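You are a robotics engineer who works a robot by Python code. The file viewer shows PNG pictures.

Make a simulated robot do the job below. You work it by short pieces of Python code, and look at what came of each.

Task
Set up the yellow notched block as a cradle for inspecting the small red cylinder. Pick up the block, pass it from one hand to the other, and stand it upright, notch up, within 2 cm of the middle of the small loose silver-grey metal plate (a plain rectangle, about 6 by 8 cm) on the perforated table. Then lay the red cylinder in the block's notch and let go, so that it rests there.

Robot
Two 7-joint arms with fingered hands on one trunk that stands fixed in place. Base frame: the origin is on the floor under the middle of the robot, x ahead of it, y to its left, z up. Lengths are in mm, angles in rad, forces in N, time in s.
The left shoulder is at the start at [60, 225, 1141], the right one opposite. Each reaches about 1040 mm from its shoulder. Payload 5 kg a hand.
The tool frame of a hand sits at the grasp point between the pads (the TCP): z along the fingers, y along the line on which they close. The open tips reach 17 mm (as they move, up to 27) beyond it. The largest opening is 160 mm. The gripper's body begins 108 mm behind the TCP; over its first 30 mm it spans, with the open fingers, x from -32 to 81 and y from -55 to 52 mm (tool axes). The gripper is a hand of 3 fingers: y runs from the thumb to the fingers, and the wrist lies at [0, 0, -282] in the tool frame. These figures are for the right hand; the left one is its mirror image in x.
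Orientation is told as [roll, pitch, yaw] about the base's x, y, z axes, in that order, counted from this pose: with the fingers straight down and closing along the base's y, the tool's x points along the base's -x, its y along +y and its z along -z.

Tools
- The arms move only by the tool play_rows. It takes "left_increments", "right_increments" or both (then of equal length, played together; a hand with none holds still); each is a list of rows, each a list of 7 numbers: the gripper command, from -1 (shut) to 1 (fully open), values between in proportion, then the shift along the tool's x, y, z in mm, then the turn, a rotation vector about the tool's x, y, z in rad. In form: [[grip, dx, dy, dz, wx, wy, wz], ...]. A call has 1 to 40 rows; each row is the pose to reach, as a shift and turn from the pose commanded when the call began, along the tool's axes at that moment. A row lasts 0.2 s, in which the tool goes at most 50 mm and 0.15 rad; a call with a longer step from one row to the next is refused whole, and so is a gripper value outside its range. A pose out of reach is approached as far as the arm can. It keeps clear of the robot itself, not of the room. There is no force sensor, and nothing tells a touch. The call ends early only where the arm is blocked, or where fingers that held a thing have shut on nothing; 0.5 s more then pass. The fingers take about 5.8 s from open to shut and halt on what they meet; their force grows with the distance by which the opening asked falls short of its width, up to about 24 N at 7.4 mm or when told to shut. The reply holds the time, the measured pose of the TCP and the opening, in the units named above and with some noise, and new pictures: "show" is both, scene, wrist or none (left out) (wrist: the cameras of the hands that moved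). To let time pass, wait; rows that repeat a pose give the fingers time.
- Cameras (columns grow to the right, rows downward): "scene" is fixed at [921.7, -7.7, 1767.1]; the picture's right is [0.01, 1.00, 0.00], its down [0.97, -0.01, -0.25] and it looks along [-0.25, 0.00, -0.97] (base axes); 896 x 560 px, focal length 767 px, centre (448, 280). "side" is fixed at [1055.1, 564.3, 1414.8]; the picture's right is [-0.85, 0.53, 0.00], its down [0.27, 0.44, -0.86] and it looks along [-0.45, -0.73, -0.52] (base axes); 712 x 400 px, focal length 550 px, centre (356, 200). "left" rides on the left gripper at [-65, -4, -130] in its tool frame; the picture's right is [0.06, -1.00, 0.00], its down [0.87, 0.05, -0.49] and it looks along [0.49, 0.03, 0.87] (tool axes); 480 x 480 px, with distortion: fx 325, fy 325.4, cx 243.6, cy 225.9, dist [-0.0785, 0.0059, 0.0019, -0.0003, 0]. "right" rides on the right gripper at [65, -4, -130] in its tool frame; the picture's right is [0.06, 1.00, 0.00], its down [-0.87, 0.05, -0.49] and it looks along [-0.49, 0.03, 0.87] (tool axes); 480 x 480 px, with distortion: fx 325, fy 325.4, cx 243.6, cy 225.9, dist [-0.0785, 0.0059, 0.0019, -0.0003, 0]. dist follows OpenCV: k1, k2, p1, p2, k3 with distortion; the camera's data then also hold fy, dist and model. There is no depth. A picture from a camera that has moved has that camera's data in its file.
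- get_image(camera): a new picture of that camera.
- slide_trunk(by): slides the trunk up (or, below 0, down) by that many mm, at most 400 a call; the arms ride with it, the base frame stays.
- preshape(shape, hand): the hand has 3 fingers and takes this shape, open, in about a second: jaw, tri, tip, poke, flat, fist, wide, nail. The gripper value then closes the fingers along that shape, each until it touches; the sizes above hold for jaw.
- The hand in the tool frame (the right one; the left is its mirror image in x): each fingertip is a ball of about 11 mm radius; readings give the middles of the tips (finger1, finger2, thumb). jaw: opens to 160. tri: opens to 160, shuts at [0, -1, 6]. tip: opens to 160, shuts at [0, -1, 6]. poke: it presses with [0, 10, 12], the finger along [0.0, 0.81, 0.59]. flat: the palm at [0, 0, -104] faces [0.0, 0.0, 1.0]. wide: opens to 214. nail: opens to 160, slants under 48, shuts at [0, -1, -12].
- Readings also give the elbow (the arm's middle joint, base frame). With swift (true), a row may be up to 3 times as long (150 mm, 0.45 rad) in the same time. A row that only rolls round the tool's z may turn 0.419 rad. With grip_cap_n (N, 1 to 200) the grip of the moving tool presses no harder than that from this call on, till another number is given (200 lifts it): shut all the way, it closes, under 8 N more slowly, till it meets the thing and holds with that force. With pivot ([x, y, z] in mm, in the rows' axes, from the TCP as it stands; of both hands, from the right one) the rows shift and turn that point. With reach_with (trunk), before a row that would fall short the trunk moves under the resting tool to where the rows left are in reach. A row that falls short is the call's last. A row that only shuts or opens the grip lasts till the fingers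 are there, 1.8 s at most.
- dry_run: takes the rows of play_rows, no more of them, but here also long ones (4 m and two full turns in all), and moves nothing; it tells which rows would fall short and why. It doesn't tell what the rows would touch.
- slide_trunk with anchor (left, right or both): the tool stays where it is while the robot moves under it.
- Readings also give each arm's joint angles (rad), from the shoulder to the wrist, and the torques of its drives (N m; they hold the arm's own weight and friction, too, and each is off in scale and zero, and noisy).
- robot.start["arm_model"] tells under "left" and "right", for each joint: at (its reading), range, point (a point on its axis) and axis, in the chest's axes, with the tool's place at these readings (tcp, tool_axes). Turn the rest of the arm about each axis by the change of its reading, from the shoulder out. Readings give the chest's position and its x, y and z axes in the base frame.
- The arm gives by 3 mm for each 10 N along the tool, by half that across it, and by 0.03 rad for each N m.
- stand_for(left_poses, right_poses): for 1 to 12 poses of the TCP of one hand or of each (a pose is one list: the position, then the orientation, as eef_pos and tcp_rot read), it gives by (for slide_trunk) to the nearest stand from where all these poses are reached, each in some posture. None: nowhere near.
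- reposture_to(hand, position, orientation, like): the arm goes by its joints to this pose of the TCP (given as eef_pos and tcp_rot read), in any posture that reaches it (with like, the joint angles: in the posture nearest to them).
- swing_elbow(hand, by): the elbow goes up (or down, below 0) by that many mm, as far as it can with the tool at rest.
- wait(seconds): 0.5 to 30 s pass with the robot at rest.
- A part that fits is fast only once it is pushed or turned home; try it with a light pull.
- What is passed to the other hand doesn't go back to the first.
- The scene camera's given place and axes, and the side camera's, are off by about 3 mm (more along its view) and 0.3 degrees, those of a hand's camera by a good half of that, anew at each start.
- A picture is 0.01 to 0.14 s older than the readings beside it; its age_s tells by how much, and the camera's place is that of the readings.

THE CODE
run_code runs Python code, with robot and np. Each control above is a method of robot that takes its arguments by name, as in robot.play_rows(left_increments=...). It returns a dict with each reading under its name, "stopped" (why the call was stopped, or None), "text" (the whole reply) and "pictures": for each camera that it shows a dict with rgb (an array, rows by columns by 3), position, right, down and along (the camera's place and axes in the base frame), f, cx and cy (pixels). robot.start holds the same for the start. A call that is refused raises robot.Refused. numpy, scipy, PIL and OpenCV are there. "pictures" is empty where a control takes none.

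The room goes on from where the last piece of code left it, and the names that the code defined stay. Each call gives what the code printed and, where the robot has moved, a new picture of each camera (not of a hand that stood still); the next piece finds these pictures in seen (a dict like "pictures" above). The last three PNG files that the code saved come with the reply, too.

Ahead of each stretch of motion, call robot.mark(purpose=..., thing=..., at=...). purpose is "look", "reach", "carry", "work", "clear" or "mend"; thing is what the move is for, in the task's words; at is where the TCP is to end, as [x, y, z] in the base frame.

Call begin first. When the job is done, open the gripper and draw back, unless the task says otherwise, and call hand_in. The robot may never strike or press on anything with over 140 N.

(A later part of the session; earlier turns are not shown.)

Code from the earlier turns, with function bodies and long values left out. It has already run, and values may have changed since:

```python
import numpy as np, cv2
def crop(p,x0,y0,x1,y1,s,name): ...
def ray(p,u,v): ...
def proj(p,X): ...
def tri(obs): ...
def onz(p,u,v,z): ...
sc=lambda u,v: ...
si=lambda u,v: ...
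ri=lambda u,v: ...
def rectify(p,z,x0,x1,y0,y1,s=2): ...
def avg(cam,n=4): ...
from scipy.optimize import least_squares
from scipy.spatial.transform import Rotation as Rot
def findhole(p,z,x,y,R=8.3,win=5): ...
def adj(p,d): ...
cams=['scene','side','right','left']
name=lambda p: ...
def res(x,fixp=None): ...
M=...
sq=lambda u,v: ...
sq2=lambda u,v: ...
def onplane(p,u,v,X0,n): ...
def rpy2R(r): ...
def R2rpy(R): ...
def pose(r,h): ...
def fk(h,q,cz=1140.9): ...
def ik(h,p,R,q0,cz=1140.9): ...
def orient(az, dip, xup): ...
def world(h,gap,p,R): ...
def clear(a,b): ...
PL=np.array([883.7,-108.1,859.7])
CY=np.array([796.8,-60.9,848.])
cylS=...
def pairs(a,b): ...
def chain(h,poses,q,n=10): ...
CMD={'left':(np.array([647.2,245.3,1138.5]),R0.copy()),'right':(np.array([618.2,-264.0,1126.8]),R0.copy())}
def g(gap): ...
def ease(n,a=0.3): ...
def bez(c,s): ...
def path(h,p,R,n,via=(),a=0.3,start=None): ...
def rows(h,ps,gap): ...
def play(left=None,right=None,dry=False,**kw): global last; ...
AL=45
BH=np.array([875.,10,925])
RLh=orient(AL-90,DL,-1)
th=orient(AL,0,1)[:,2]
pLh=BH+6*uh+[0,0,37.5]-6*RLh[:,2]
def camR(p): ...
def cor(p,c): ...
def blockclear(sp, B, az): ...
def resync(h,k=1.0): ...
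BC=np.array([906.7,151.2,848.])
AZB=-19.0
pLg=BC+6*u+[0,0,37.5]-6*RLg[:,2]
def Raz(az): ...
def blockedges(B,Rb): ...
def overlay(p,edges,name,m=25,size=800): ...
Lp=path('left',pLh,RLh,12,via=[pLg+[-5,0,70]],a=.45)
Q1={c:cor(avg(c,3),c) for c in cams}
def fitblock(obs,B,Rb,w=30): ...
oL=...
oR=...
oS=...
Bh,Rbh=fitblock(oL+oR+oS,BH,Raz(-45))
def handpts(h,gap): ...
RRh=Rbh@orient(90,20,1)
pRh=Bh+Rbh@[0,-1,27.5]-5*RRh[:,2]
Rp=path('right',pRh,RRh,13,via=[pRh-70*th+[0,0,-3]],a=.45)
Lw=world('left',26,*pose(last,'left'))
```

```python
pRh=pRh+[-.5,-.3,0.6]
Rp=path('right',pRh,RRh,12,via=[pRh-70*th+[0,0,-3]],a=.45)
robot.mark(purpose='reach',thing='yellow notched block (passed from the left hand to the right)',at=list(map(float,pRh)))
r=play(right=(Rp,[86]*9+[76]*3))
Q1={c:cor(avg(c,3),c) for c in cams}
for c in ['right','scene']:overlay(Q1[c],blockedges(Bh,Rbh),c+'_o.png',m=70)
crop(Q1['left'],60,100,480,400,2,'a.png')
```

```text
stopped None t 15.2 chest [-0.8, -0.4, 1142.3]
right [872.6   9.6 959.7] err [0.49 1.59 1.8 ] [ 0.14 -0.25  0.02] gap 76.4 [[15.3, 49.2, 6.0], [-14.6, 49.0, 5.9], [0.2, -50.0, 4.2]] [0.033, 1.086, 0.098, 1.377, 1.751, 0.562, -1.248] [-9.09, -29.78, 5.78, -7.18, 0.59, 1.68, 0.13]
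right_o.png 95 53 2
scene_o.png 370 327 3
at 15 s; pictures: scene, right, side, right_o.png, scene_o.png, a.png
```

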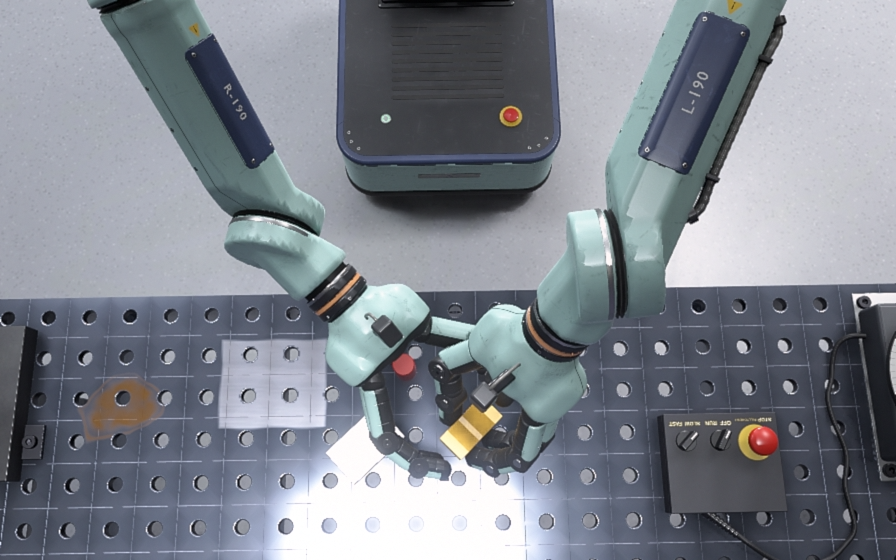

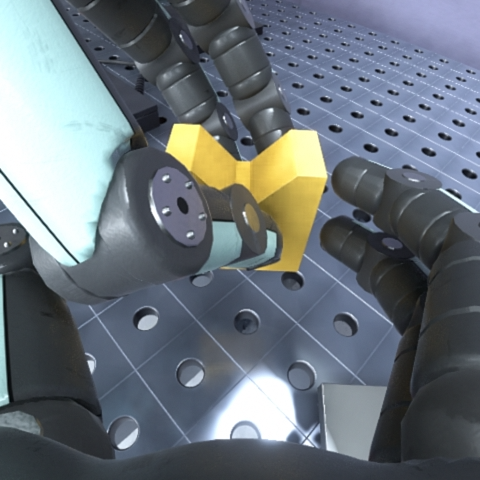

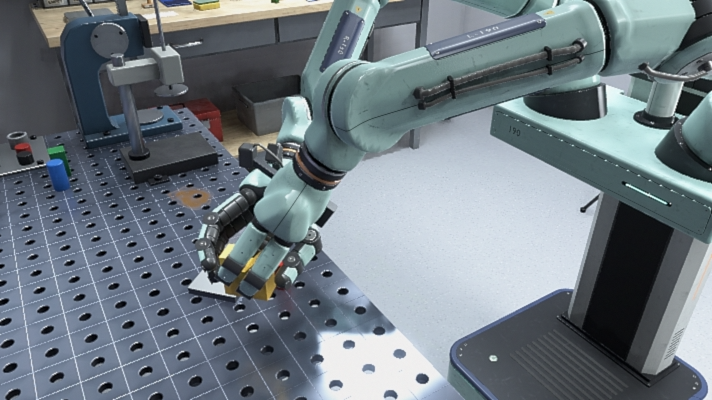

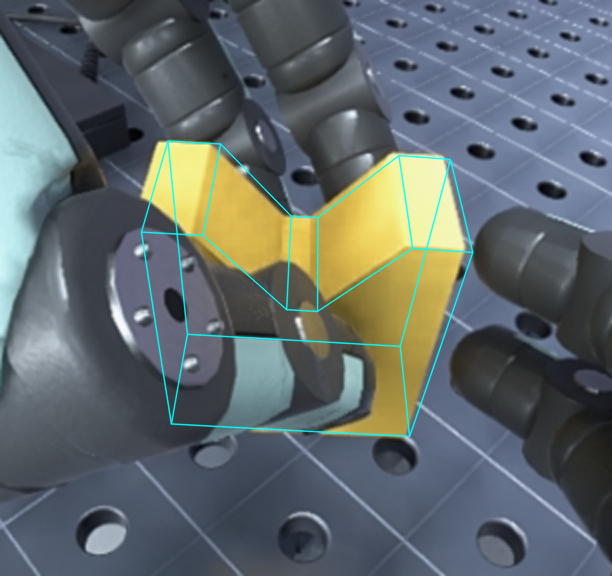

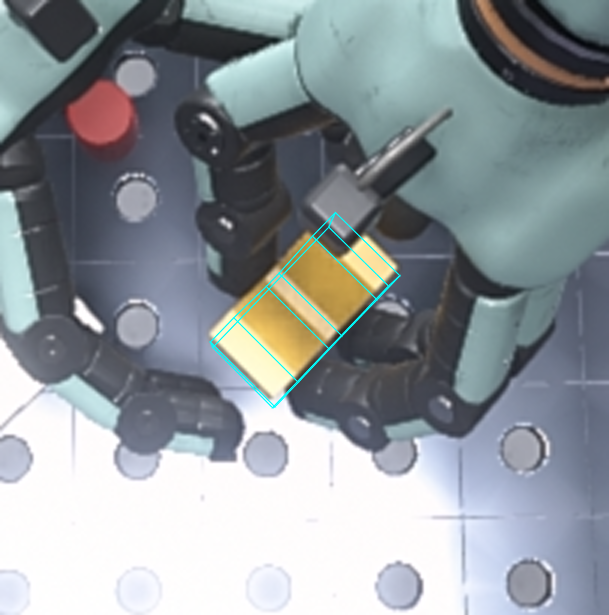

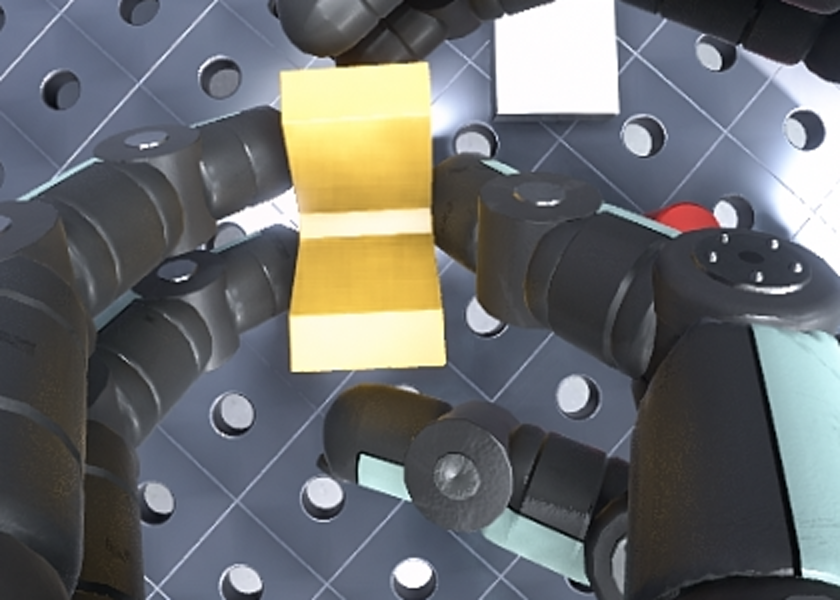

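```python
r=play(right=([CMD['right']],0))
Q1={c:cor(avg(c,2),c) for c in ['left']}
crop(Q1['left'],60,100,480,400,2,'a.png')
```

```text
stopped None t 16.8 chest [-0.8, -0.4, 1142.3]
right [872.4  10.  959.7] err [0.29 1.99 1.8 ] [ 0.14 -0.25  0.02] gap 54.5 [[15.3, 38.3, 5.5], [-15.7, 37.8, 5.7], [0.0, -39.3, 5.6]] [0.033, 1.086, 0.098, 1.377, 1.754, 0.562, -1.253] [-8.32, -30.55, 4.52, -8.32, 0.82, 1.4, 0.01]
at 17 s; pictures: scene, right, side, a.png
```

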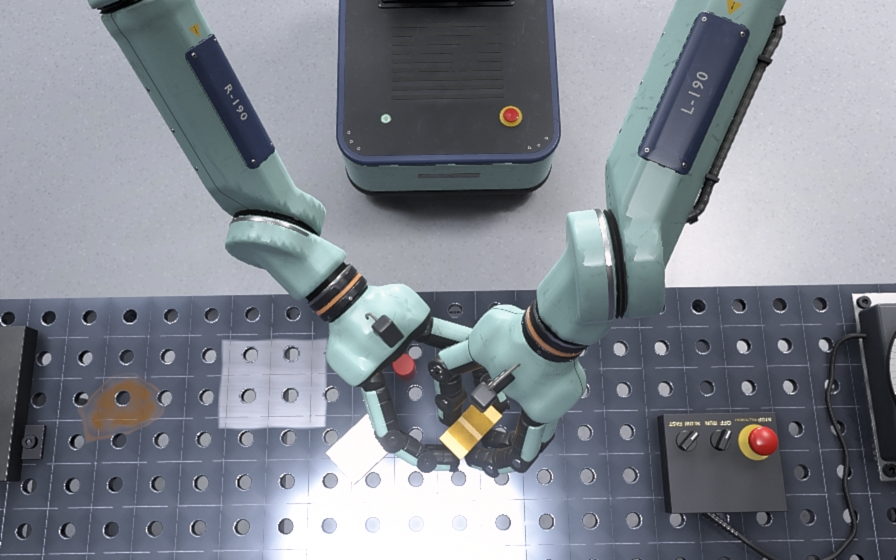

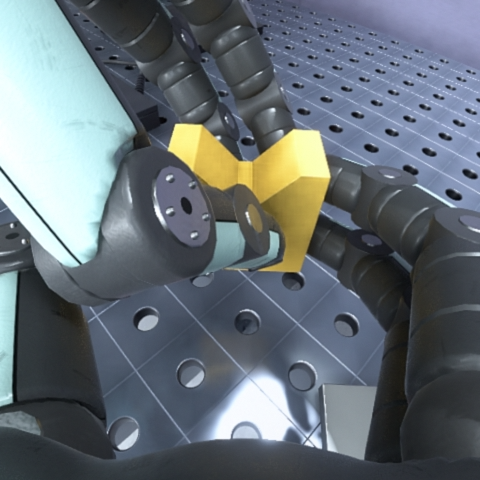

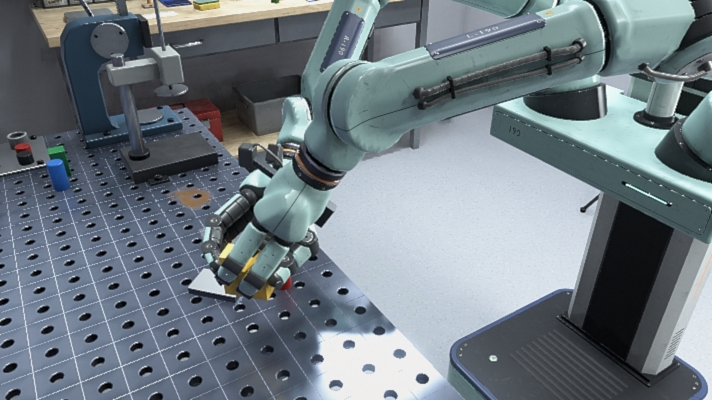

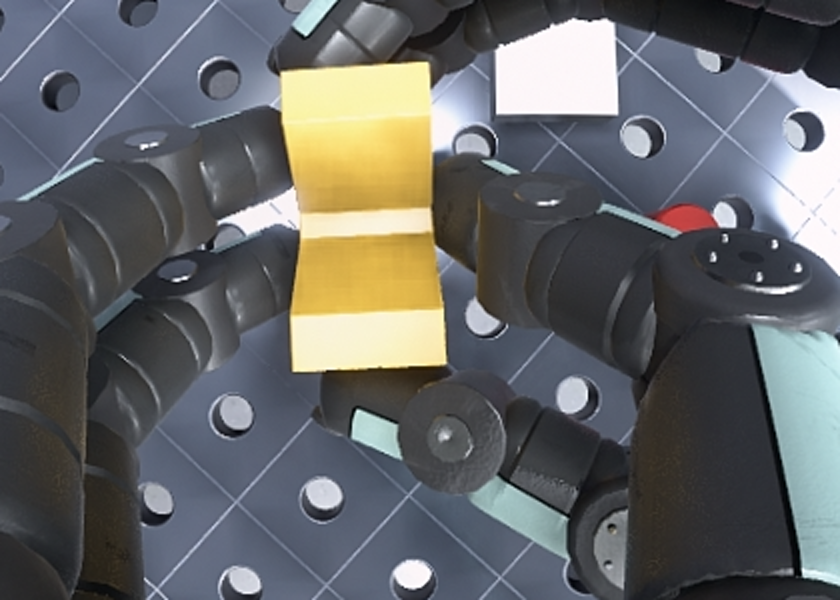

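```python
pLrest=np.array([760.,160,1050]);RLrest=orient(-50,35,-1)
p0,Ra=CMD['left']
Lp=path('left',pLrest,RLrest,13,via=[p0-50*Ra[:,2]+[0,0,25],p0-140*Ra[:,2]+[0,0,0]],a=.45)
Rw=world('right',55,*pose(last,'right'))
gl=[48]*3+[160]*10
ge=[48]*3+list(48+5.6*np.arange(1,11))
c1=np.array([clear(Rw,world('left',k,*a)) for a,k in zip(Lp,ge)]);c2=np.array([blockclear(world('left',k,*a),Bh,-45) for a,k in zip(Lp,ge)])
print(c1,c2)
assert c1.min()>2 and c2.min()>3
robot.mark(purpose='clear',thing='yellow notched block',at=list(map(float,pLrest)))
r=play(left=([CMD['left']]+Lp,[48]+gl))
Q1={c:cor(avg(c,3),c) for c in cams}
for c in ['right','side','left']:overlay(Q1[c],blockedges(Bh,Rbh),c+'_o.png',m=25)
```

```text
[  5.21   6.99  11.04  16.23  23.12  31.35  42.27  56.77  74.07  90.94 103.17 108.79 109.59] [  6.49   6.46   6.55   9.51  18.39  39.37  64.06  90.6  114.5  134.86 148.99 155.92 157.82]
stopped None t 21.1 chest [-0.8, -0.2, 1142.3]
left [ 759.2  160.8 1049.8] err [-0.8  0.8 -0.2] [ 0.09  0.25 -0.32] gap 160.0 [[-14.7, 91.2, 6.4], [15.2, 90.6, 5.1], [-0.2, -92.2, 4.9]] [0.737, 0.808, 0.902, 1.662, -0.382, 0.431, 0.518] [-7.39, -23.23, 11.84, -5.53, 0.51, -0.62, 0.01]
right_o.png 140 97 3
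side_o.png 191 218 7
left_o.png 200 8 5
at 21 s; pictures: scene, left, side, right_o.png, side_o.png, left_o.png
```

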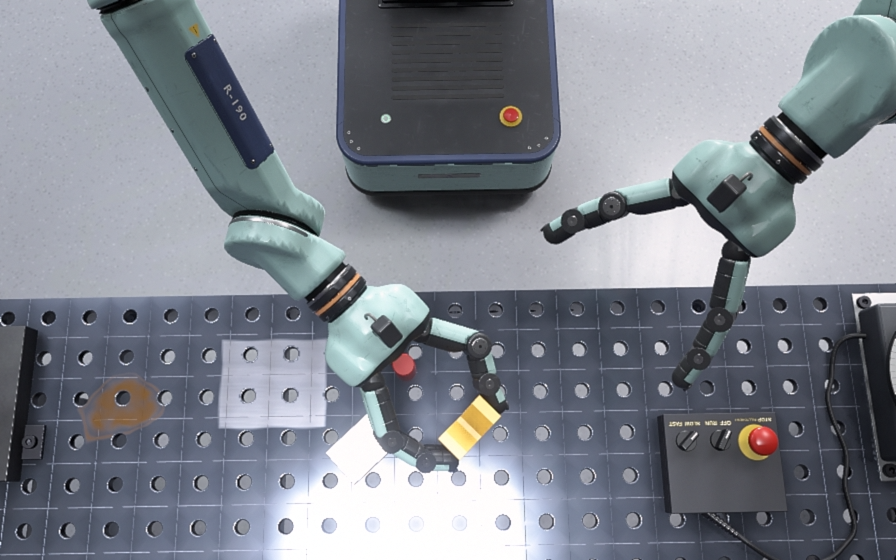

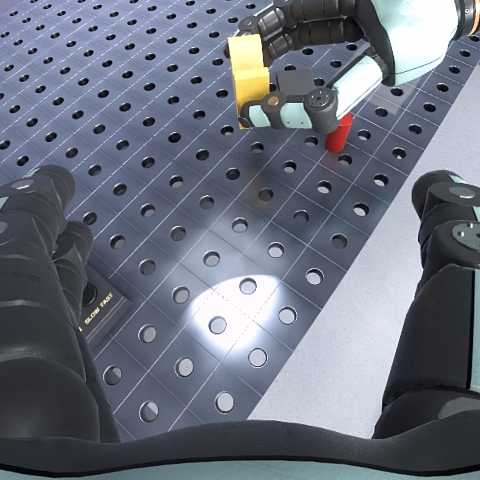

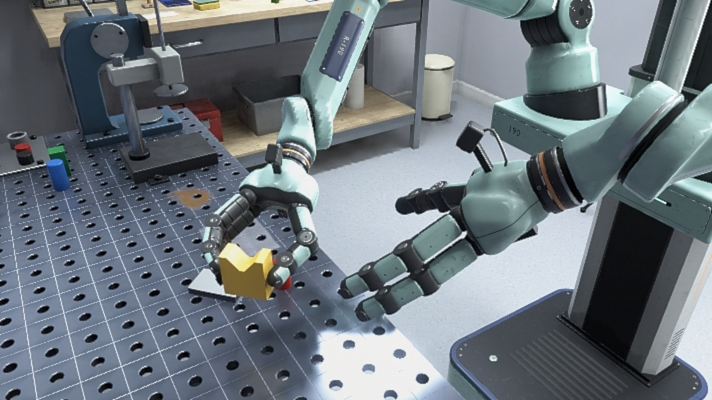

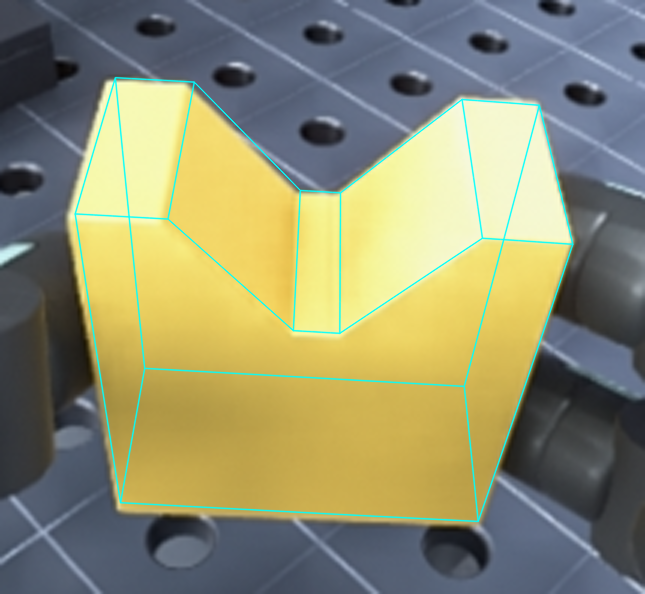

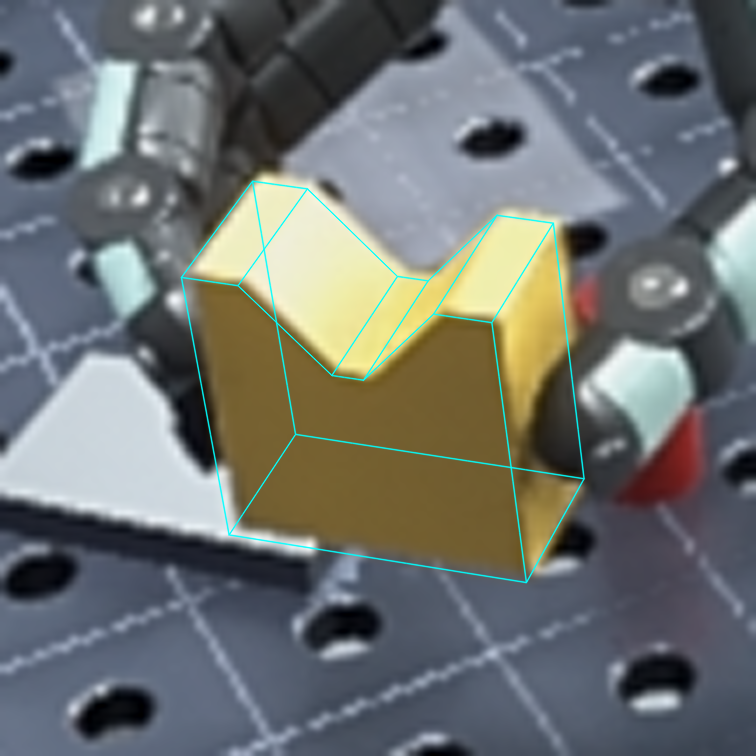

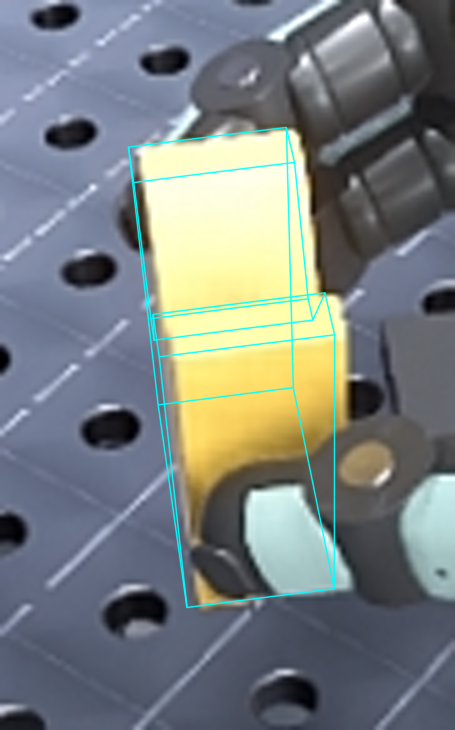

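```python
oR=[(Q1['right'],140+a/3,97+b/3,X) for a,b,X in [(107,79,(-30,15,61.3)),(67,217,(-30,-15,61.3)),(118,511,(-30,-15,0)),(480,526,(30,-15,0)),(574,243,(30,-15,61.3)),(540,101,(30,15,61.3))]]
oS=[(Q1['side'],191+a/7,218+b/7,X) for a,b,X in [(261,172,(30,-15,61.3)),(191,272,(30,15,61.3)),(238,525,(30,15,0)),(534,574,(-30,15,0)),(502,317,(-30,15,61.3)),(564,215,(-30,-15,61.3))]]
fitblock(oR,Bh,Rbh,w=5)
B2,Rb2=fitblock(oR+oS,Bh,Rbh,w=5)
pr,Rr=pose(last,'right');print(pr,CMD['right'][0],last['right_fingertips'])
Bt=Rr.T@(B2-pr);Rbt=Rr.T@Rb2
print('tips in block',[Rb2.T@(pr+Rr@np.array(t)-B2) for t in last['right_fingertips']])
for al in [42.5,45,47]:
    Rp_=Raz(al-90)@Rbt.T;pp_=PL-Rp_@Bt
    print(al,pp_,[round(clear(cylS,world('right',k,pp_,Rp_)),1) for k in [55,70,76]])
```

```text
B [874.58  10.93 929.48] mid [874.97  11.1  957.48] rpy [ -0.8    0.33 -45.14] rms 0.2
B [874.65  11.08 929.19] mid [875.09  11.3  957.19] rpy [ -0.96   0.32 -45.14] rms 0.37
[872.8   9.3 959.4] [872.11   8.01 957.9 ] [[15.3, 38.3, 5.5], [-15.7, 37.8, 5.7], [0.0, -39.3, 5.6]]
tips in block [array([38.24,  6.87, 42.56]), array([37.49, -3.21, 13.25]), array([-39.48,   2.53,  28.53])]
42.5 [ 881.29 -110.02  889.86] [np.float64(7.1), np.float64(3.4), np.float64(1.7)]
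45 [ 881.38 -110.12  889.86] [np.float64(9.7), np.float64(5.5), np.float64(3.8)]
47 [ 881.45 -110.2   889.86] [np.float64(11.5), np.float64(7.2), np.float64(5.3)]
at 21 s; pictures: none, as the robot has not moved
```

```python
resync('right',.8)
AL=45.;uh=orient(AL-90,0,1)[:,2];th=orient(AL,0,1)[:,2]
BP=PL+2*uh
RRp=Raz(AL-90)@Rbt.T;pRp=BP-RRp@Bt+[0,0,0.2]
p0=CMD['right'][0]
Rp=path('right',pRp,RRp,14,via=[pRp+[0,20,72],pRp+[0,0,55],pRp+[0,0,22]],a=.5)
c1=np.array([clear(cylS,world('right',55,*a)) for a in Rp]);print(c1);print(np.array([a[0] for a in Rp])[-7:])
assert c1.min()>6
robot.mark(purpose='carry',thing='yellow notched block',at=list(map(float,pRp)))
r=play(right=(Rp,0))
Q1={c:cor(avg(c,3),c) for c in cams}
plate=[M[k] for k in ['plA','plB','plC','plD']];plE=[(plate[i],plate[i-1]) for i in range(4)]
for c in ['right','side','left']:overlay(Q1[c],blockedges(BP,Raz(AL-90))+plE,c+'_o.png',m=20)
```

```text
[71.41 72.26 73.99 66.23 56.28 48.28 40.29 31.71 23.34 17.07 13.6  12.08 11.52 11.44]
[[ 882.62 -107.15  925.58]
 [ 882.76 -110.39  912.94]
 [ 882.79 -111.34  902.68]
 [ 882.79 -111.52  895.71]
 [ 882.79 -111.54  891.84]
 [ 882.79 -111.54  890.3 ]
 [ 882.79 -111.54  890.06]]
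stopped None t 24.3 chest [1.0, 0.3, 1141.5]
right [ 882.  -111.1  891.4] err [-0.79  0.44  1.34] [ 0.03 -0.06  0.15] gap 54.8 [[15.3, 38.3, 5.5], [-15.7, 37.8, 5.7], [0.0, -39.3, 5.6]] [0.236, 1.171, 0.079, 1.258, 1.442, 0.742, -1.178] [-7.38, -28.35, 4.4, -5.0, 0.44, 0.96, 0.03]
right_o.png 134 109 3
side_o.png 167 221 7
left_o.png 257 12 6
at 24 s; pictures: scene, right, side, right_o.png, side_o.png, left_o.png
```

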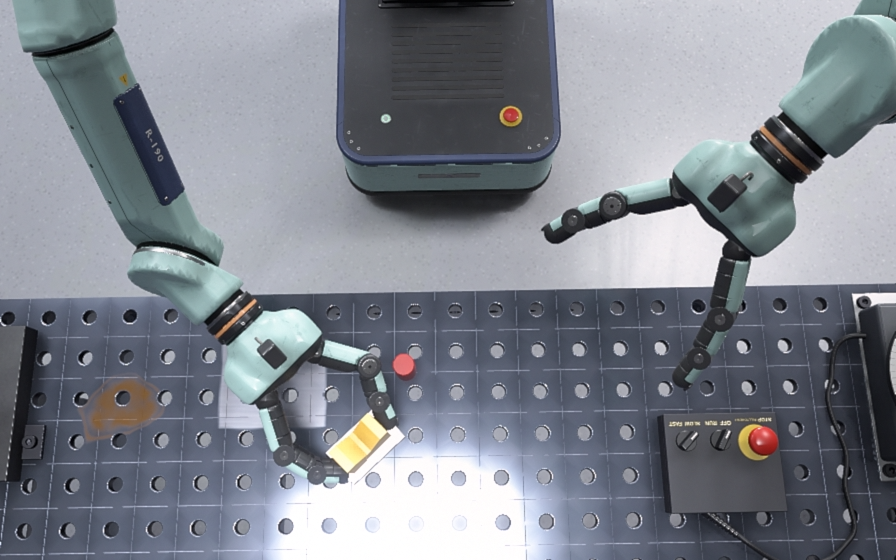

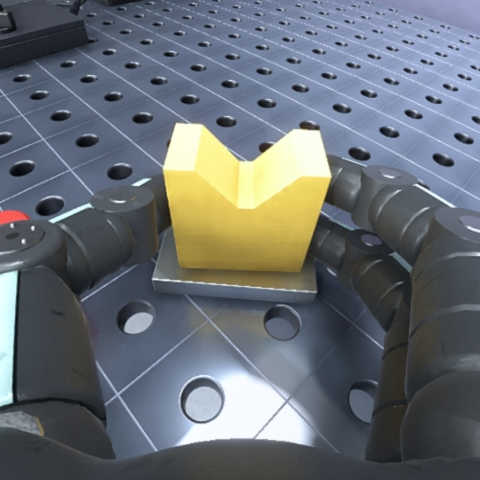

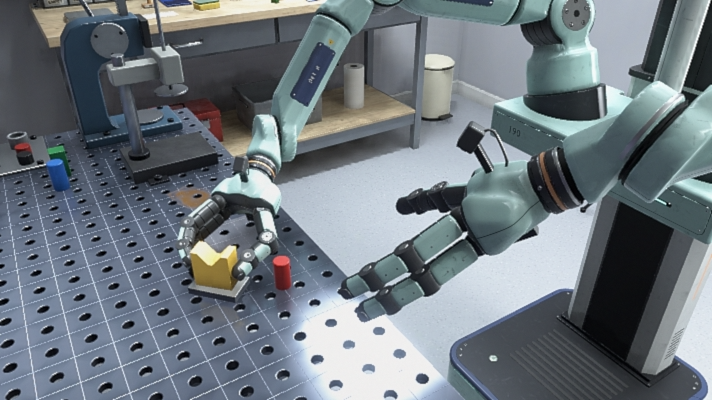

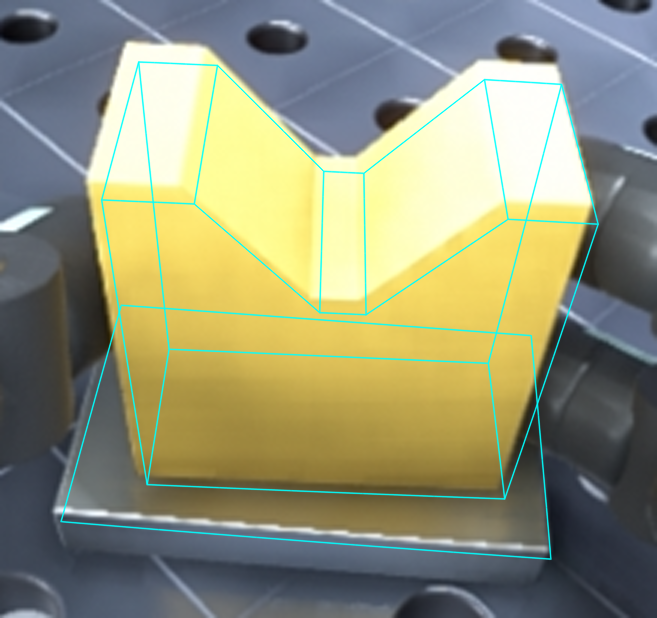

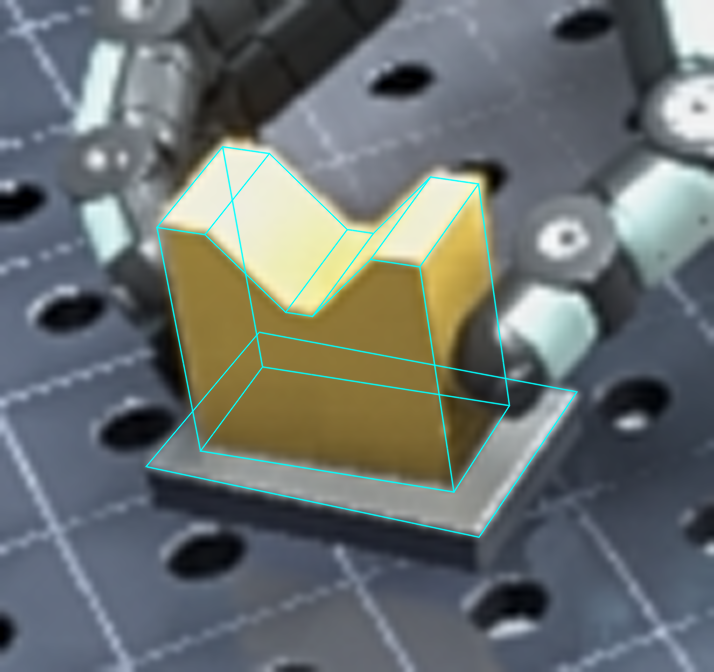

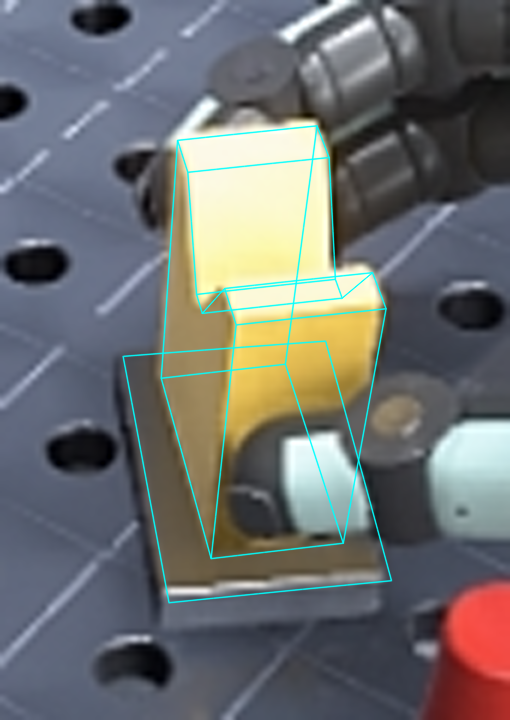

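```python
def world2(h,gap,p,R):
    a=handpts(h,gap);yt=gap/2+11
    n=[[x+dx,s*(yt+1.5),18.3,1.2] for x,s in [(15,1),(-15,1),(0,-1)] for dx in [-6,0,6]]
    a=np.r_[a,n];return np.c_[a[:,:3]@R.T+p,a[:,3]]
BP=np.array([884.6,-108.8,860.8])
qR=np.array(last['right_joint angles'])
def laypose(Ct,at,psi,sig,uc,tc,hc,B,al):
    # Ct, at: cylinder's middle and axis (to its top) in the tool frame
    t=orient(al,0,1)[:,2];u=orient(al-90,0,1)[:,2]
    y=np.array([0,1.,0])-at[1]*at;y/=np.linalg.norm(y)
    R=np.stack([-t,-u,np.cross(-t,-u)],1)@np.stack([at,y,np.cross(at,y)],1).T
    R=Rot.from_rotvec(np.radians(sig)*u).as_matrix()@Rot.from_rotvec(np.radians(psi)*t).as_matrix()@R
    C=B+uc*u+tc*t+[0,0,61.3+hc]
    return C-R@Ct,R,C
sh=np.array([60,-225,1141.5])
for theta in [20,24]:
  for dl in [3]:
    tr=np.radians(theta);at=np.array([np.cos(tr),0,-np.sin(tr)]);ft=np.array([np.sin(tr),0,np.cos(tr)])
    Ct=np.array([0,0,5.5])+dl*ft-5*at
    for psi in [0,4,8]:
      for sig in [0,3]:
        for uc,tc in [(0,-2),(-8,-2)]:
            for hc in np.arange(0,20,.25):
                p,R,C=laypose(Ct,at,psi,sig,uc,tc,hc,BP,45)
                if blockclear(world2('right',22,p,R),BP,-45)>.8:break
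            cs=np.array([[*(C+s*R@at),12.5] for s in np.linspace(-20,20,17)])
            print(theta,dl,psi,sig,uc,tc,'hc',hc,'cylgap',blockclear(cs,BP,-45).round(1),'wrist',np.linalg.norm(p-282*R[:,2]-sh).round())
```

```text
20 3 0 0 0 -2 hc 15.25 cylgap 11.8 wrist 754.0
20 3 0 0 -8 -2 hc 13.5 cylgap 4.9 wrist 749.0
20 3 0 3 0 -2 hc 16.75 cylgap 12.3 wrist 744.0
20 3 0 3 -8 -2 hc 16.0 cylgap 6.3 wrist 738.0
20 3 4 0 0 -2 hc 14.75 cylgap 11.4 wrist 767.0
20 3 4 0 -8 -2 hc 11.5 cylgap 3.3 wrist 761.0
20 3 4 3 0 -2 hc 15.25 cylgap 11.3 wrist 756.0
20 3 4 3 -8 -2 hc 12.5 cylgap 3.6 wrist 751.0
20 3 8 0 0 -2 hc 16.25 cylgap 12.4 wrist 780.0
20 3 8 0 -8 -2 hc 11.5 cylgap 3.3 wrist 774.0
20 3 8 3 0 -2 hc 16.75 cylgap 12.3 wrist 770.0
20 3 8 3 -8 -2 hc 11.75 cylgap 3.1 wrist 764.0
24 3 0 0 0 -2 hc 16.75 cylgap 12.8 wrist 740.0
24 3 0 0 -8 -2 hc 16.25 cylgap 7.1 wrist 735.0
24 3 0 3 0 -2 hc 17.5 cylgap 12.8 wrist 730.0
24 3 0 3 -8 -2 hc 17.0 cylgap 7.1 wrist 724.0
24 3 4 0 0 -2 hc 15.25 cylgap 11.8 wrist 753.0
24 3 4 0 -8 -2 hc 12.5 cylgap 4.1 wrist 747.0
24 3 4 3 0 -2 hc 16.0 cylgap 11.8 wrist 742.0
24 3 4 3 -8 -2 hc 13.5 cylgap 4.3 wrist 737.0
24 3 8 0 0 -2 hc 16.5 cylgap 12.6 wrist 765.0
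24 3 8 0 -8 -2 hc 11.5 cylgap 3.3 wrist 759.0
24 3 8 3 0 -2 hc 16.75 cylgap 12.3 wrist 755.0
24 3 8 3 -8 -2 hc 12.0 cylgap 3.2 wrist 749.0
at 24 s; pictures: none, as the robot has not moved
```

```python
out=[]
for theta in [14,17,20,23,26]:
    tr=np.radians(theta);at=np.array([np.cos(tr),0,-np.sin(tr)]);ft=np.array([np.sin(tr),0,np.cos(tr)])
    dl=9.3-15*np.sin(tr)
    Ct=np.array([0,0,5.5])+dl*ft-5*at
    for psi in [-14,-11,-8,-5,-2,0,3,6]:
      for sig in [0,3]:
        for uc,tc in [(9.5,-3),(-9.5,-3)]:
            for hc in np.arange(5,20,.25):
                p,R,C=laypose(Ct,at,psi,sig,uc,tc,hc,BP,45)
                if blockclear(world2('right',22,p,R),BP,-45)>.6:break
            cs=np.array([[*(C+s*R@at),12.5] for s in np.linspace(-20,20,17)])
            w=np.linalg.norm(p-282*R[:,2]-sh)
            if w<752:out.append([hc,theta,dl,psi,sig,uc,blockclear(cs,BP,-45),w])
out=np.array(sorted(out));print(out[:16])
theta=20;tr=np.radians(theta);at=np.array([np.cos(tr),0,-np.sin(tr)]);ft=np.array([np.sin(tr),0,np.cos(tr)])
Ct=np.array([0,0,5.5])+4*ft-5*at
for beta in [45,60]:
    Rc=orient(beta,theta,1);pc=CY+[0,0,26]-Rc@Ct
    p,R,C=laypose(Ct,at,-5,0,9.5,-3,10,BP,45)
    print(Rot.from_matrix(Rc.T@R).as_rotvec())
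    chain('right',[CMD['right'],(pc,Rc),(pc+[0,0,90],Rc),(p+[-20,0,40],R),(p,R)],qR,n=14)
print(robot.stand_for(right_poses=[[*map(float,p),*map(float,R2rpy(R))]]))
```

```text
[[  8.75  14.     5.67 -11.     0.     9.5    0.34 747.09]
 [  9.    14.     5.67  -8.     3.     9.5    0.08 744.68]
 [  9.    14.     5.67  -2.     3.    -9.5    0.08 751.61]
 [  9.5   17.     4.91  -8.     0.     9.5    0.86 745.22]
 [  9.5   17.     4.91  -5.     3.     9.5    0.42 743.28]
 [  9.5   20.     4.17   0.     3.     9.5    0.42 748.77]
 [  9.75  14.     5.67 -14.     0.     9.5    1.04 738.09]
 [  9.75  17.     4.91  -2.     0.    -9.5    1.04 751.95]
 [ 10.    14.     5.67 -11.     3.     9.5    0.76 735.44]
 [ 10.    17.     4.91   0.     3.    -9.5    0.76 746.91]
 [ 10.    20.     4.17  -5.     0.     9.5    1.22 743.74]
 [ 10.    23.     3.44   0.     0.     9.5    1.22 748.93]
 [ 10.25  14.     5.67  -5.     3.    -9.5    0.94 742.24]
 [ 10.25  17.     4.91 -11.     0.     9.5    1.41 736.01]
 [ 10.25  20.     4.17  -2.     3.     9.5    0.94 742.33]
 [ 10.5   17.     4.91  -8.     3.     9.5    1.12 733.85]]
[-1.3   0.1   2.79]
1.0 [ 0.25  1.06  0.13  1.66  1.81  0.76 -1.67] 0.0 elbow [ 419.83 -360.98 1262.7 ] wrist [ 603.08 -254.64  977.26]
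0.0 [ 0.21  0.89  0.16  1.73  1.79  0.68 -1.52] 0.0 elbow [ 389.05 -362.12 1329.95] wrist [ 603.08 -254.64 1067.26]
176.0 [ 0.02  1.12  0.39  0.78  2.86 -1.23  1.42] 0.01 elbow [ 437.65 -266.74 1276.81] wrist [ 779.29 -173.77 1245.03]
0.0 [ 0.01  1.25  0.4   0.61  2.86 -1.26  1.37] 0.0 elbow [ 452.62 -247.95 1231.17] wrist [ 799.29 -173.77 1205.03]
[ 1.28 -0.37 -2.71]
15.0 [ 0.25  1.12  0.07  1.41  1.18  0.91 -1.23] 0.0 elbow [ 428.   -357.38 1240.16] wrist [ 659.82 -298.17  977.27]
0.0 [ 0.19  0.95  0.05  1.49  1.15  0.9  -1.1 ] 0.0 elbow [ 404.18 -353.06 1308.1 ] wrist [ 659.82 -298.17 1067.27]
173.0 [-0.17  1.1  -0.16  0.78 -0.37  1.15 -2.6 ] 12.16 elbow [ 431.15 -220.85 1299.27] wrist [ 779.29 -173.76 1245.03]
0.0 [-0.14  1.23 -0.15  0.61 -0.37  1.19 -2.63] 0.0 elbow [ 448.73 -213.49 1248.58] wrist [ 799.29 -173.76 1205.03]
{'stopped': None, 'text': 'by: None', 'by': None, 'pictures': {}}
at 24 s; pictures: scene, side
```

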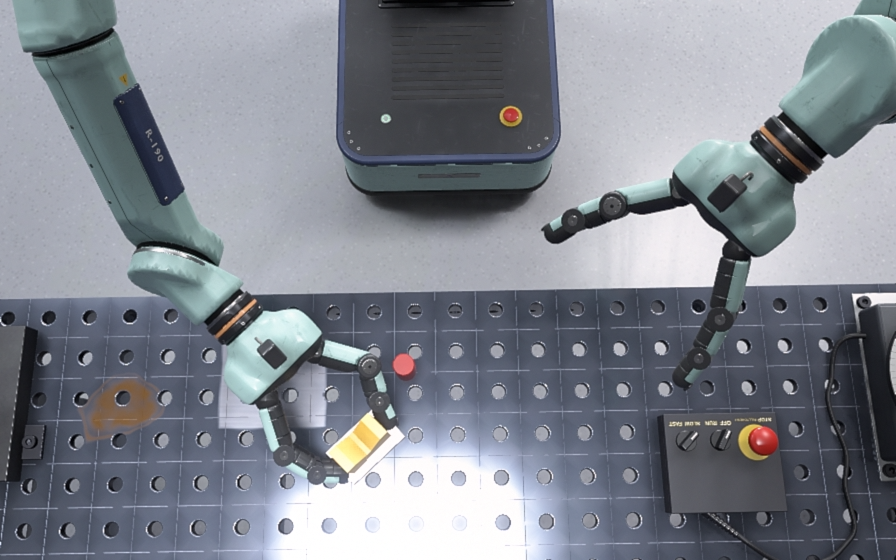

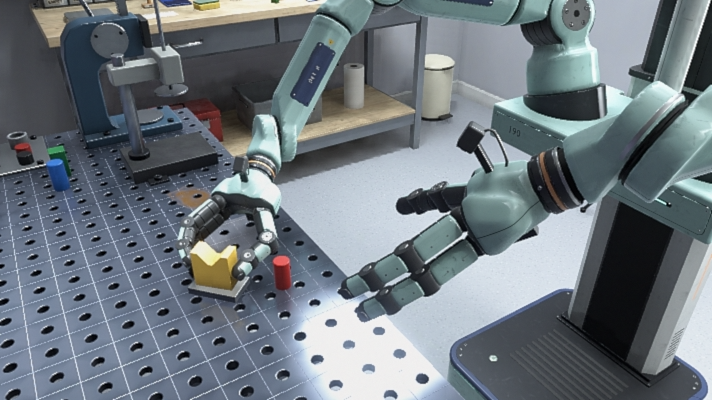

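```python
def cylgrip(theta,dl,s0=20):
    tr=np.radians(theta);at=np.array([np.cos(tr),0,-np.sin(tr)]);ft=np.array([np.sin(tr),0,np.cos(tr)])
    return np.array([0,0,5.5])+dl*ft-(25-s0)*at,at
for theta,psi in [(20,-5),(20,-8),(20,-12),(20,-16)]:
    Ct,at=cylgrip(theta,4)
    Rc=orient(55,theta,1);pc=CY+[0,0,26]-Rc@Ct
    p,R,C=laypose(Ct,at,psi,0,9.5,-3,10,BP,45)
    rv=Rot.from_matrix(Rc.T@R).as_rotvec()
    if rv[2]>0:rv=rv*(1-2*np.pi/np.linalg.norm(rv))
    ps=[(pc,Rc),(pc+[0,0,90],Rc)]+[((pc+[0,0,90])*(1-f)+(p+[-20,0,40])*f,Rc@Rot.from_rotvec(rv*f).as_matrix()) for f in np.linspace(0,1,9)[1:]]+[(p,R)]
    rw=np.array(rows('right',ps,0))
    for i in range(1,len(rw)):
        v=rw[i,4:];n=np.linalg.norm(v)
        if n>1e-6:
            v2=v*(1-2*np.pi/n)
            if np.linalg.norm(v2-rw[i-1,4:])<np.linalg.norm(v-rw[i-1,4:]):rw[i,4:]=v2
    print(theta,psi,np.linalg.norm(p-282*R[:,2]-sh).round(),robot.stand_for(right_poses=[[*map(float,p),*map(float,R2rpy(R))]])['by'])
    d=robot.dry_run(right_increments=rw.tolist());print(d['text'])
print(d.keys())
```

```text
20 -5 744.0 None
right hand would fall short: row 7, 8, 9 (row 7: the arm is stretched; short by 8.0 mm and 0.227 rad; another posture of the arm reaches the last pose; with reach_with the robot looks for a place from which the rows are in reach)
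right fingertips at the last pose, as now bent (base frame): [[849.0, -104.0, 927.0], [869.0, -84.0, 937.0], [913.0, -149.0, 940.0]]
20 -8 734.0 None
right hand would fall short: row 7, 8 (row 7: the arm is stretched; short by 5.0 mm and 0.122 rad; another posture of the arm reaches the last pose; with reach_with the robot looks for a place from which the rows are in reach)
right fingertips at the last pose, as now bent (base frame): [[850.0, -105.0, 925.0], [868.0, -84.0, 935.0], [913.0, -148.0, 942.0]]
20 -12 722.0 None
every row is in reach
right fingertips at the last pose, as now bent (base frame): [[850.0, -105.0, 922.0], [868.0, -84.0, 932.0], [912.0, -148.0, 944.0]]
20 -16 710.0 0.0
every row is in reach
right fingertips at the last pose, as now bent (base frame): [[851.0, -106.0, 920.0], [868.0, -84.0, 930.0], [911.0, -147.0, 947.0]]
dict_keys(['stopped', 'text', 'every row is in reach', 'right fingertips at the last pose, as now bent (base frame)', 'pictures'])
at 24 s; pictures: scene, side
```

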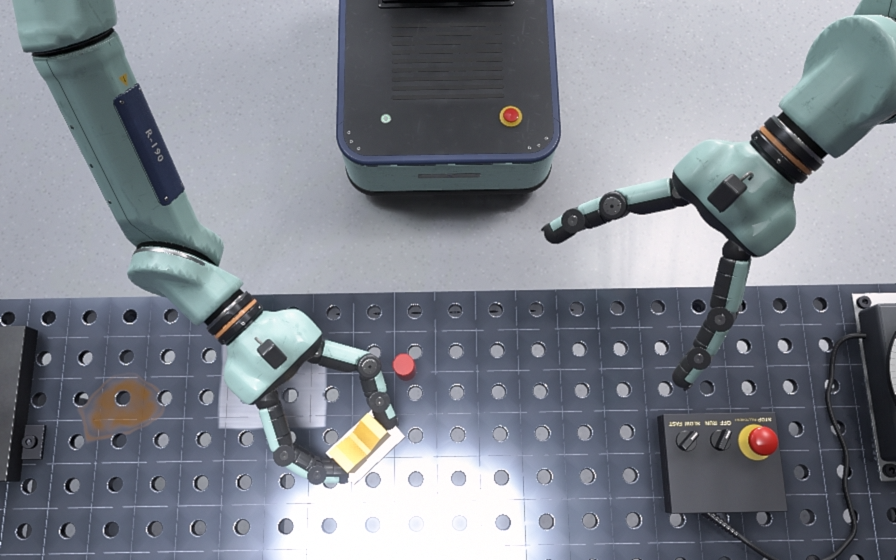

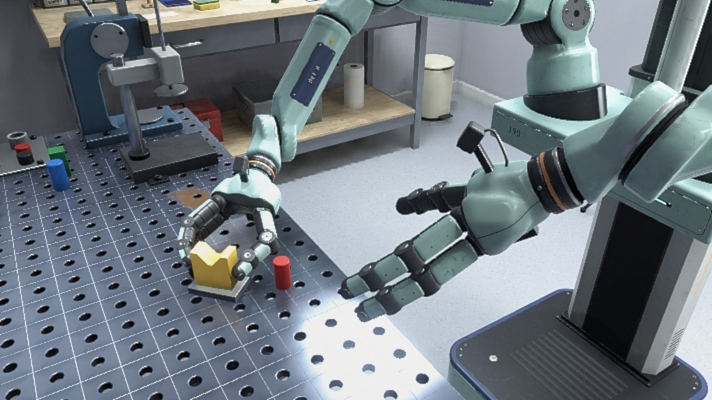

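```python
THETA=17;BETA=48
Ct,at=cylgrip(THETA,4.0)
Rc=orient(BETA,THETA,1);pc=CY+[0,0,26]-Rc@Ct
fw=orient(BETA,0,1)[:,2]
pcpre=pc-30*fw+[0,0,10]
p0,Ra=CMD['right']
Rp=path('right',pcpre,Rc,13,via=[p0-60*th+[0,0,18],p0-95*th+[0,0,28]-15*uh,pcpre-22*fw+[0,0,14]],a=.45)
gs=[74]*8+[54]*5
c1=np.array([clear(cylS,world2('right',k,*a)) for a,k in zip(Rp,gs)]);c2=np.array([blockclear(world2('right',k,*a),BP,-45) for a,k in zip(Rp,gs)])
print(c1,c2,pc)
assert c1.min()>4 and c2.min()>4
robot.mark(purpose='clear',thing='yellow notched block',at=list(map(float,p0)))
r=play(right=([CMD['right']],74))
assert r['right_finger_gap']>70
robot.mark(purpose='reach',thing='small red cylinder',at=list(map(float,pc)))
r=play(right=(Rp,gs))
Q1={c:cor(avg(c,3),c) for c in cams}
def cyledges(C,a,R=12.5,L=50):
    a=np.array(a,float);e1=np.cross(a,[.3,.5,.1]);e1/=np.linalg.norm(e1);e2=np.cross(a,e1);E=[]
    for s in [-L/2,L/2]:
        q=[C+s*a+R*(np.cos(k)*e1+np.sin(k)*e2) for k in np.arange(24)*np.pi/12];E+=[(q[i],q[i-1]) for i in range(24)]
    return E
for c in ['right','left','side']:overlay(Q1[c],cyledges(CY+[0,0,25],[0,0,1])+(blockedges(BP,Raz(-45)) if c!='right' else []),c+'_o.png',m=20)
```

```text
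[ 6.59  8.28 11.56 18.74 23.15 24.15 25.88 30.85 29.62 29.69 27.42 25.66 25.42] [ 6.31  6.39  7.04  9.76 20.27 33.37 42.59 41.94 40.33 39.07 37.29 36.1  35.88] [790.6  -67.78 880.61]
stopped None t 25.6 chest [1.1, 0.2, 1141.5]
right [ 881.6 -113.   889.9] err [-1.19 -1.46 -0.16] [-0.04 -0.04 -0.08] gap 74.1 [[15.0, 48.7, 6.4], [-15.0, 47.6, 6.2], [0.2, -48.7, 5.3]] [0.236, 1.173, 0.079, 1.258, 1.443, 0.742, -1.18] [-9.75, -30.67, 5.32, -7.49, 0.69, 1.66, 0.04]
stopped None t 28.7 chest [1.1, 0.2, 1141.5]
right [770.1 -89.4 889.3] err [-0.43  0.68 -1.31] [-0.38  0.36 -0.07] gap 53.0 [[14.5, 38.6, 6.8], [-14.1, 37.2, 6.7], [-0.1, -38.7, 4.5]] [0.339, 1.04, 0.164, 1.693, 1.648, 0.829, -1.649] [-8.56, -26.12, 5.71, -3.54, 0.49, 1.62, -0.04]
right_o.png 202 113 5
left_o.png 263 12 4
side_o.png 169 221 5
at 29 s; pictures: scene, right, side, right_o.png, left_o.png, side_o.png
```

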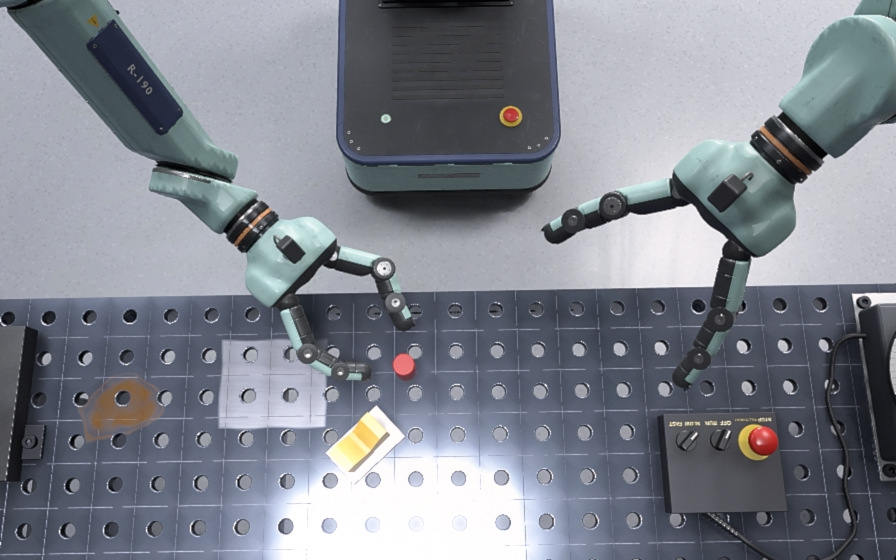

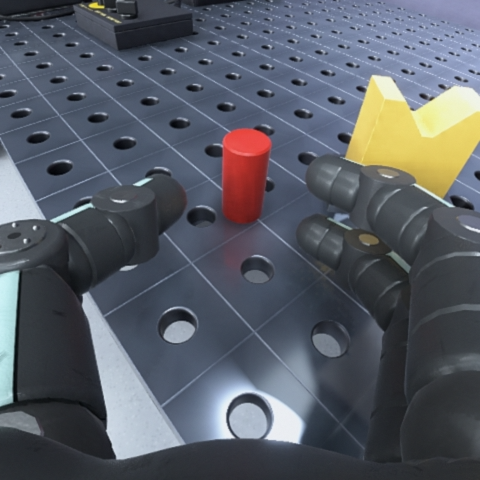

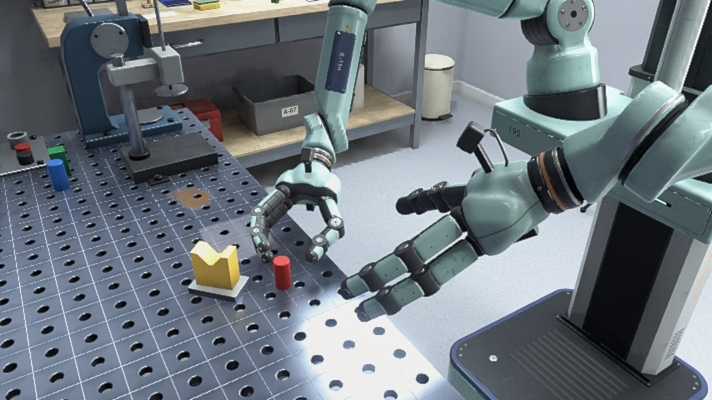

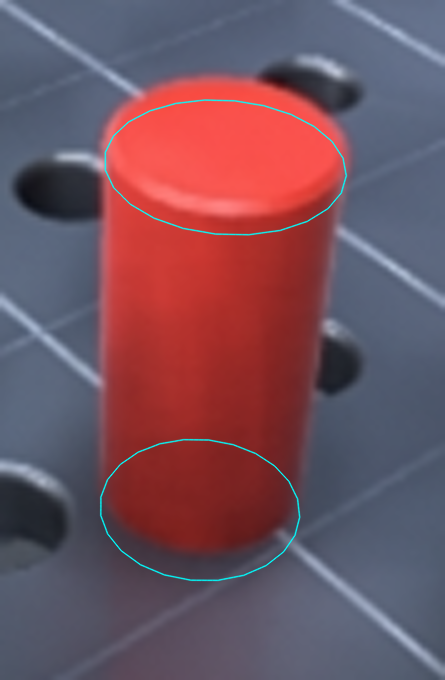

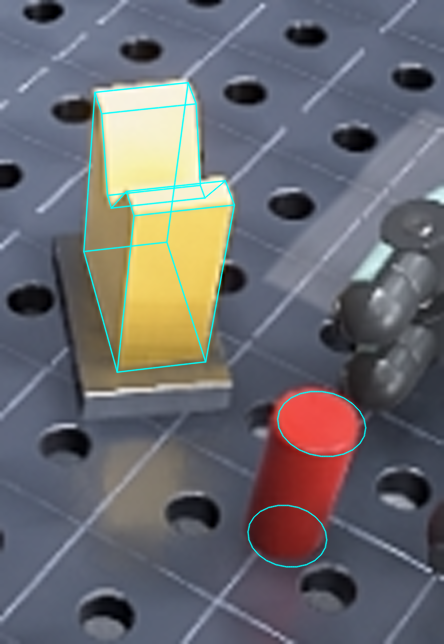

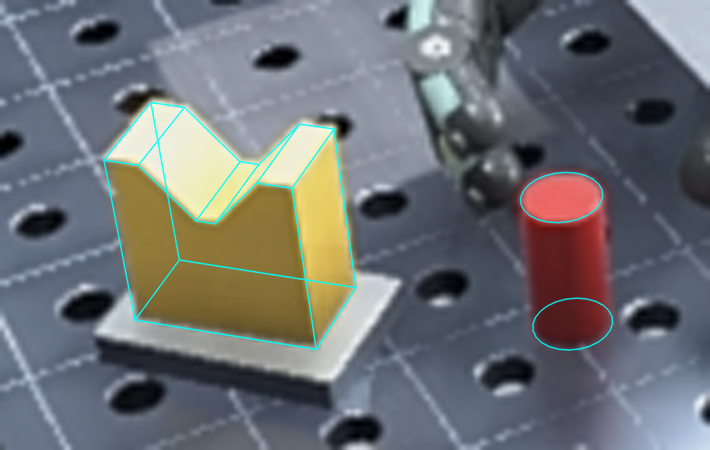

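```python
def balledges(p,C,R=11):
    v=C-p['position'];v/=np.linalg.norm(v);e1=np.cross(v,[.3,.5,.1]);e1/=np.linalg.norm(e1);e2=np.cross(v,e1)
    q=[C+R*(np.cos(k)*e1+np.sin(k)*e2) for k in np.arange(24)*np.pi/12];return [(q[i],q[i-1]) for i in range(24)]
pr,Rr=pose(last,'right')
tips=[pr+Rr@np.array(t) for t in [[15,37.7,6.2],[-15,37.7,6.2],[0,-38.7,5]]]
for c in ['right','scene','side']:overlay(Q1[c],cyledges(CY+[0,0,25],[0,0,1])+sum([balledges(Q1[c],t) for t in tips],[]),c+'_o.png',m=15,size=1100)
```

```text
right_o.png 120 118 4
scene_o.png 335 297 11
side_o.png 241 223 11
at 29 s; pictures: right_o.png, scene_o.png, side_o.png
```

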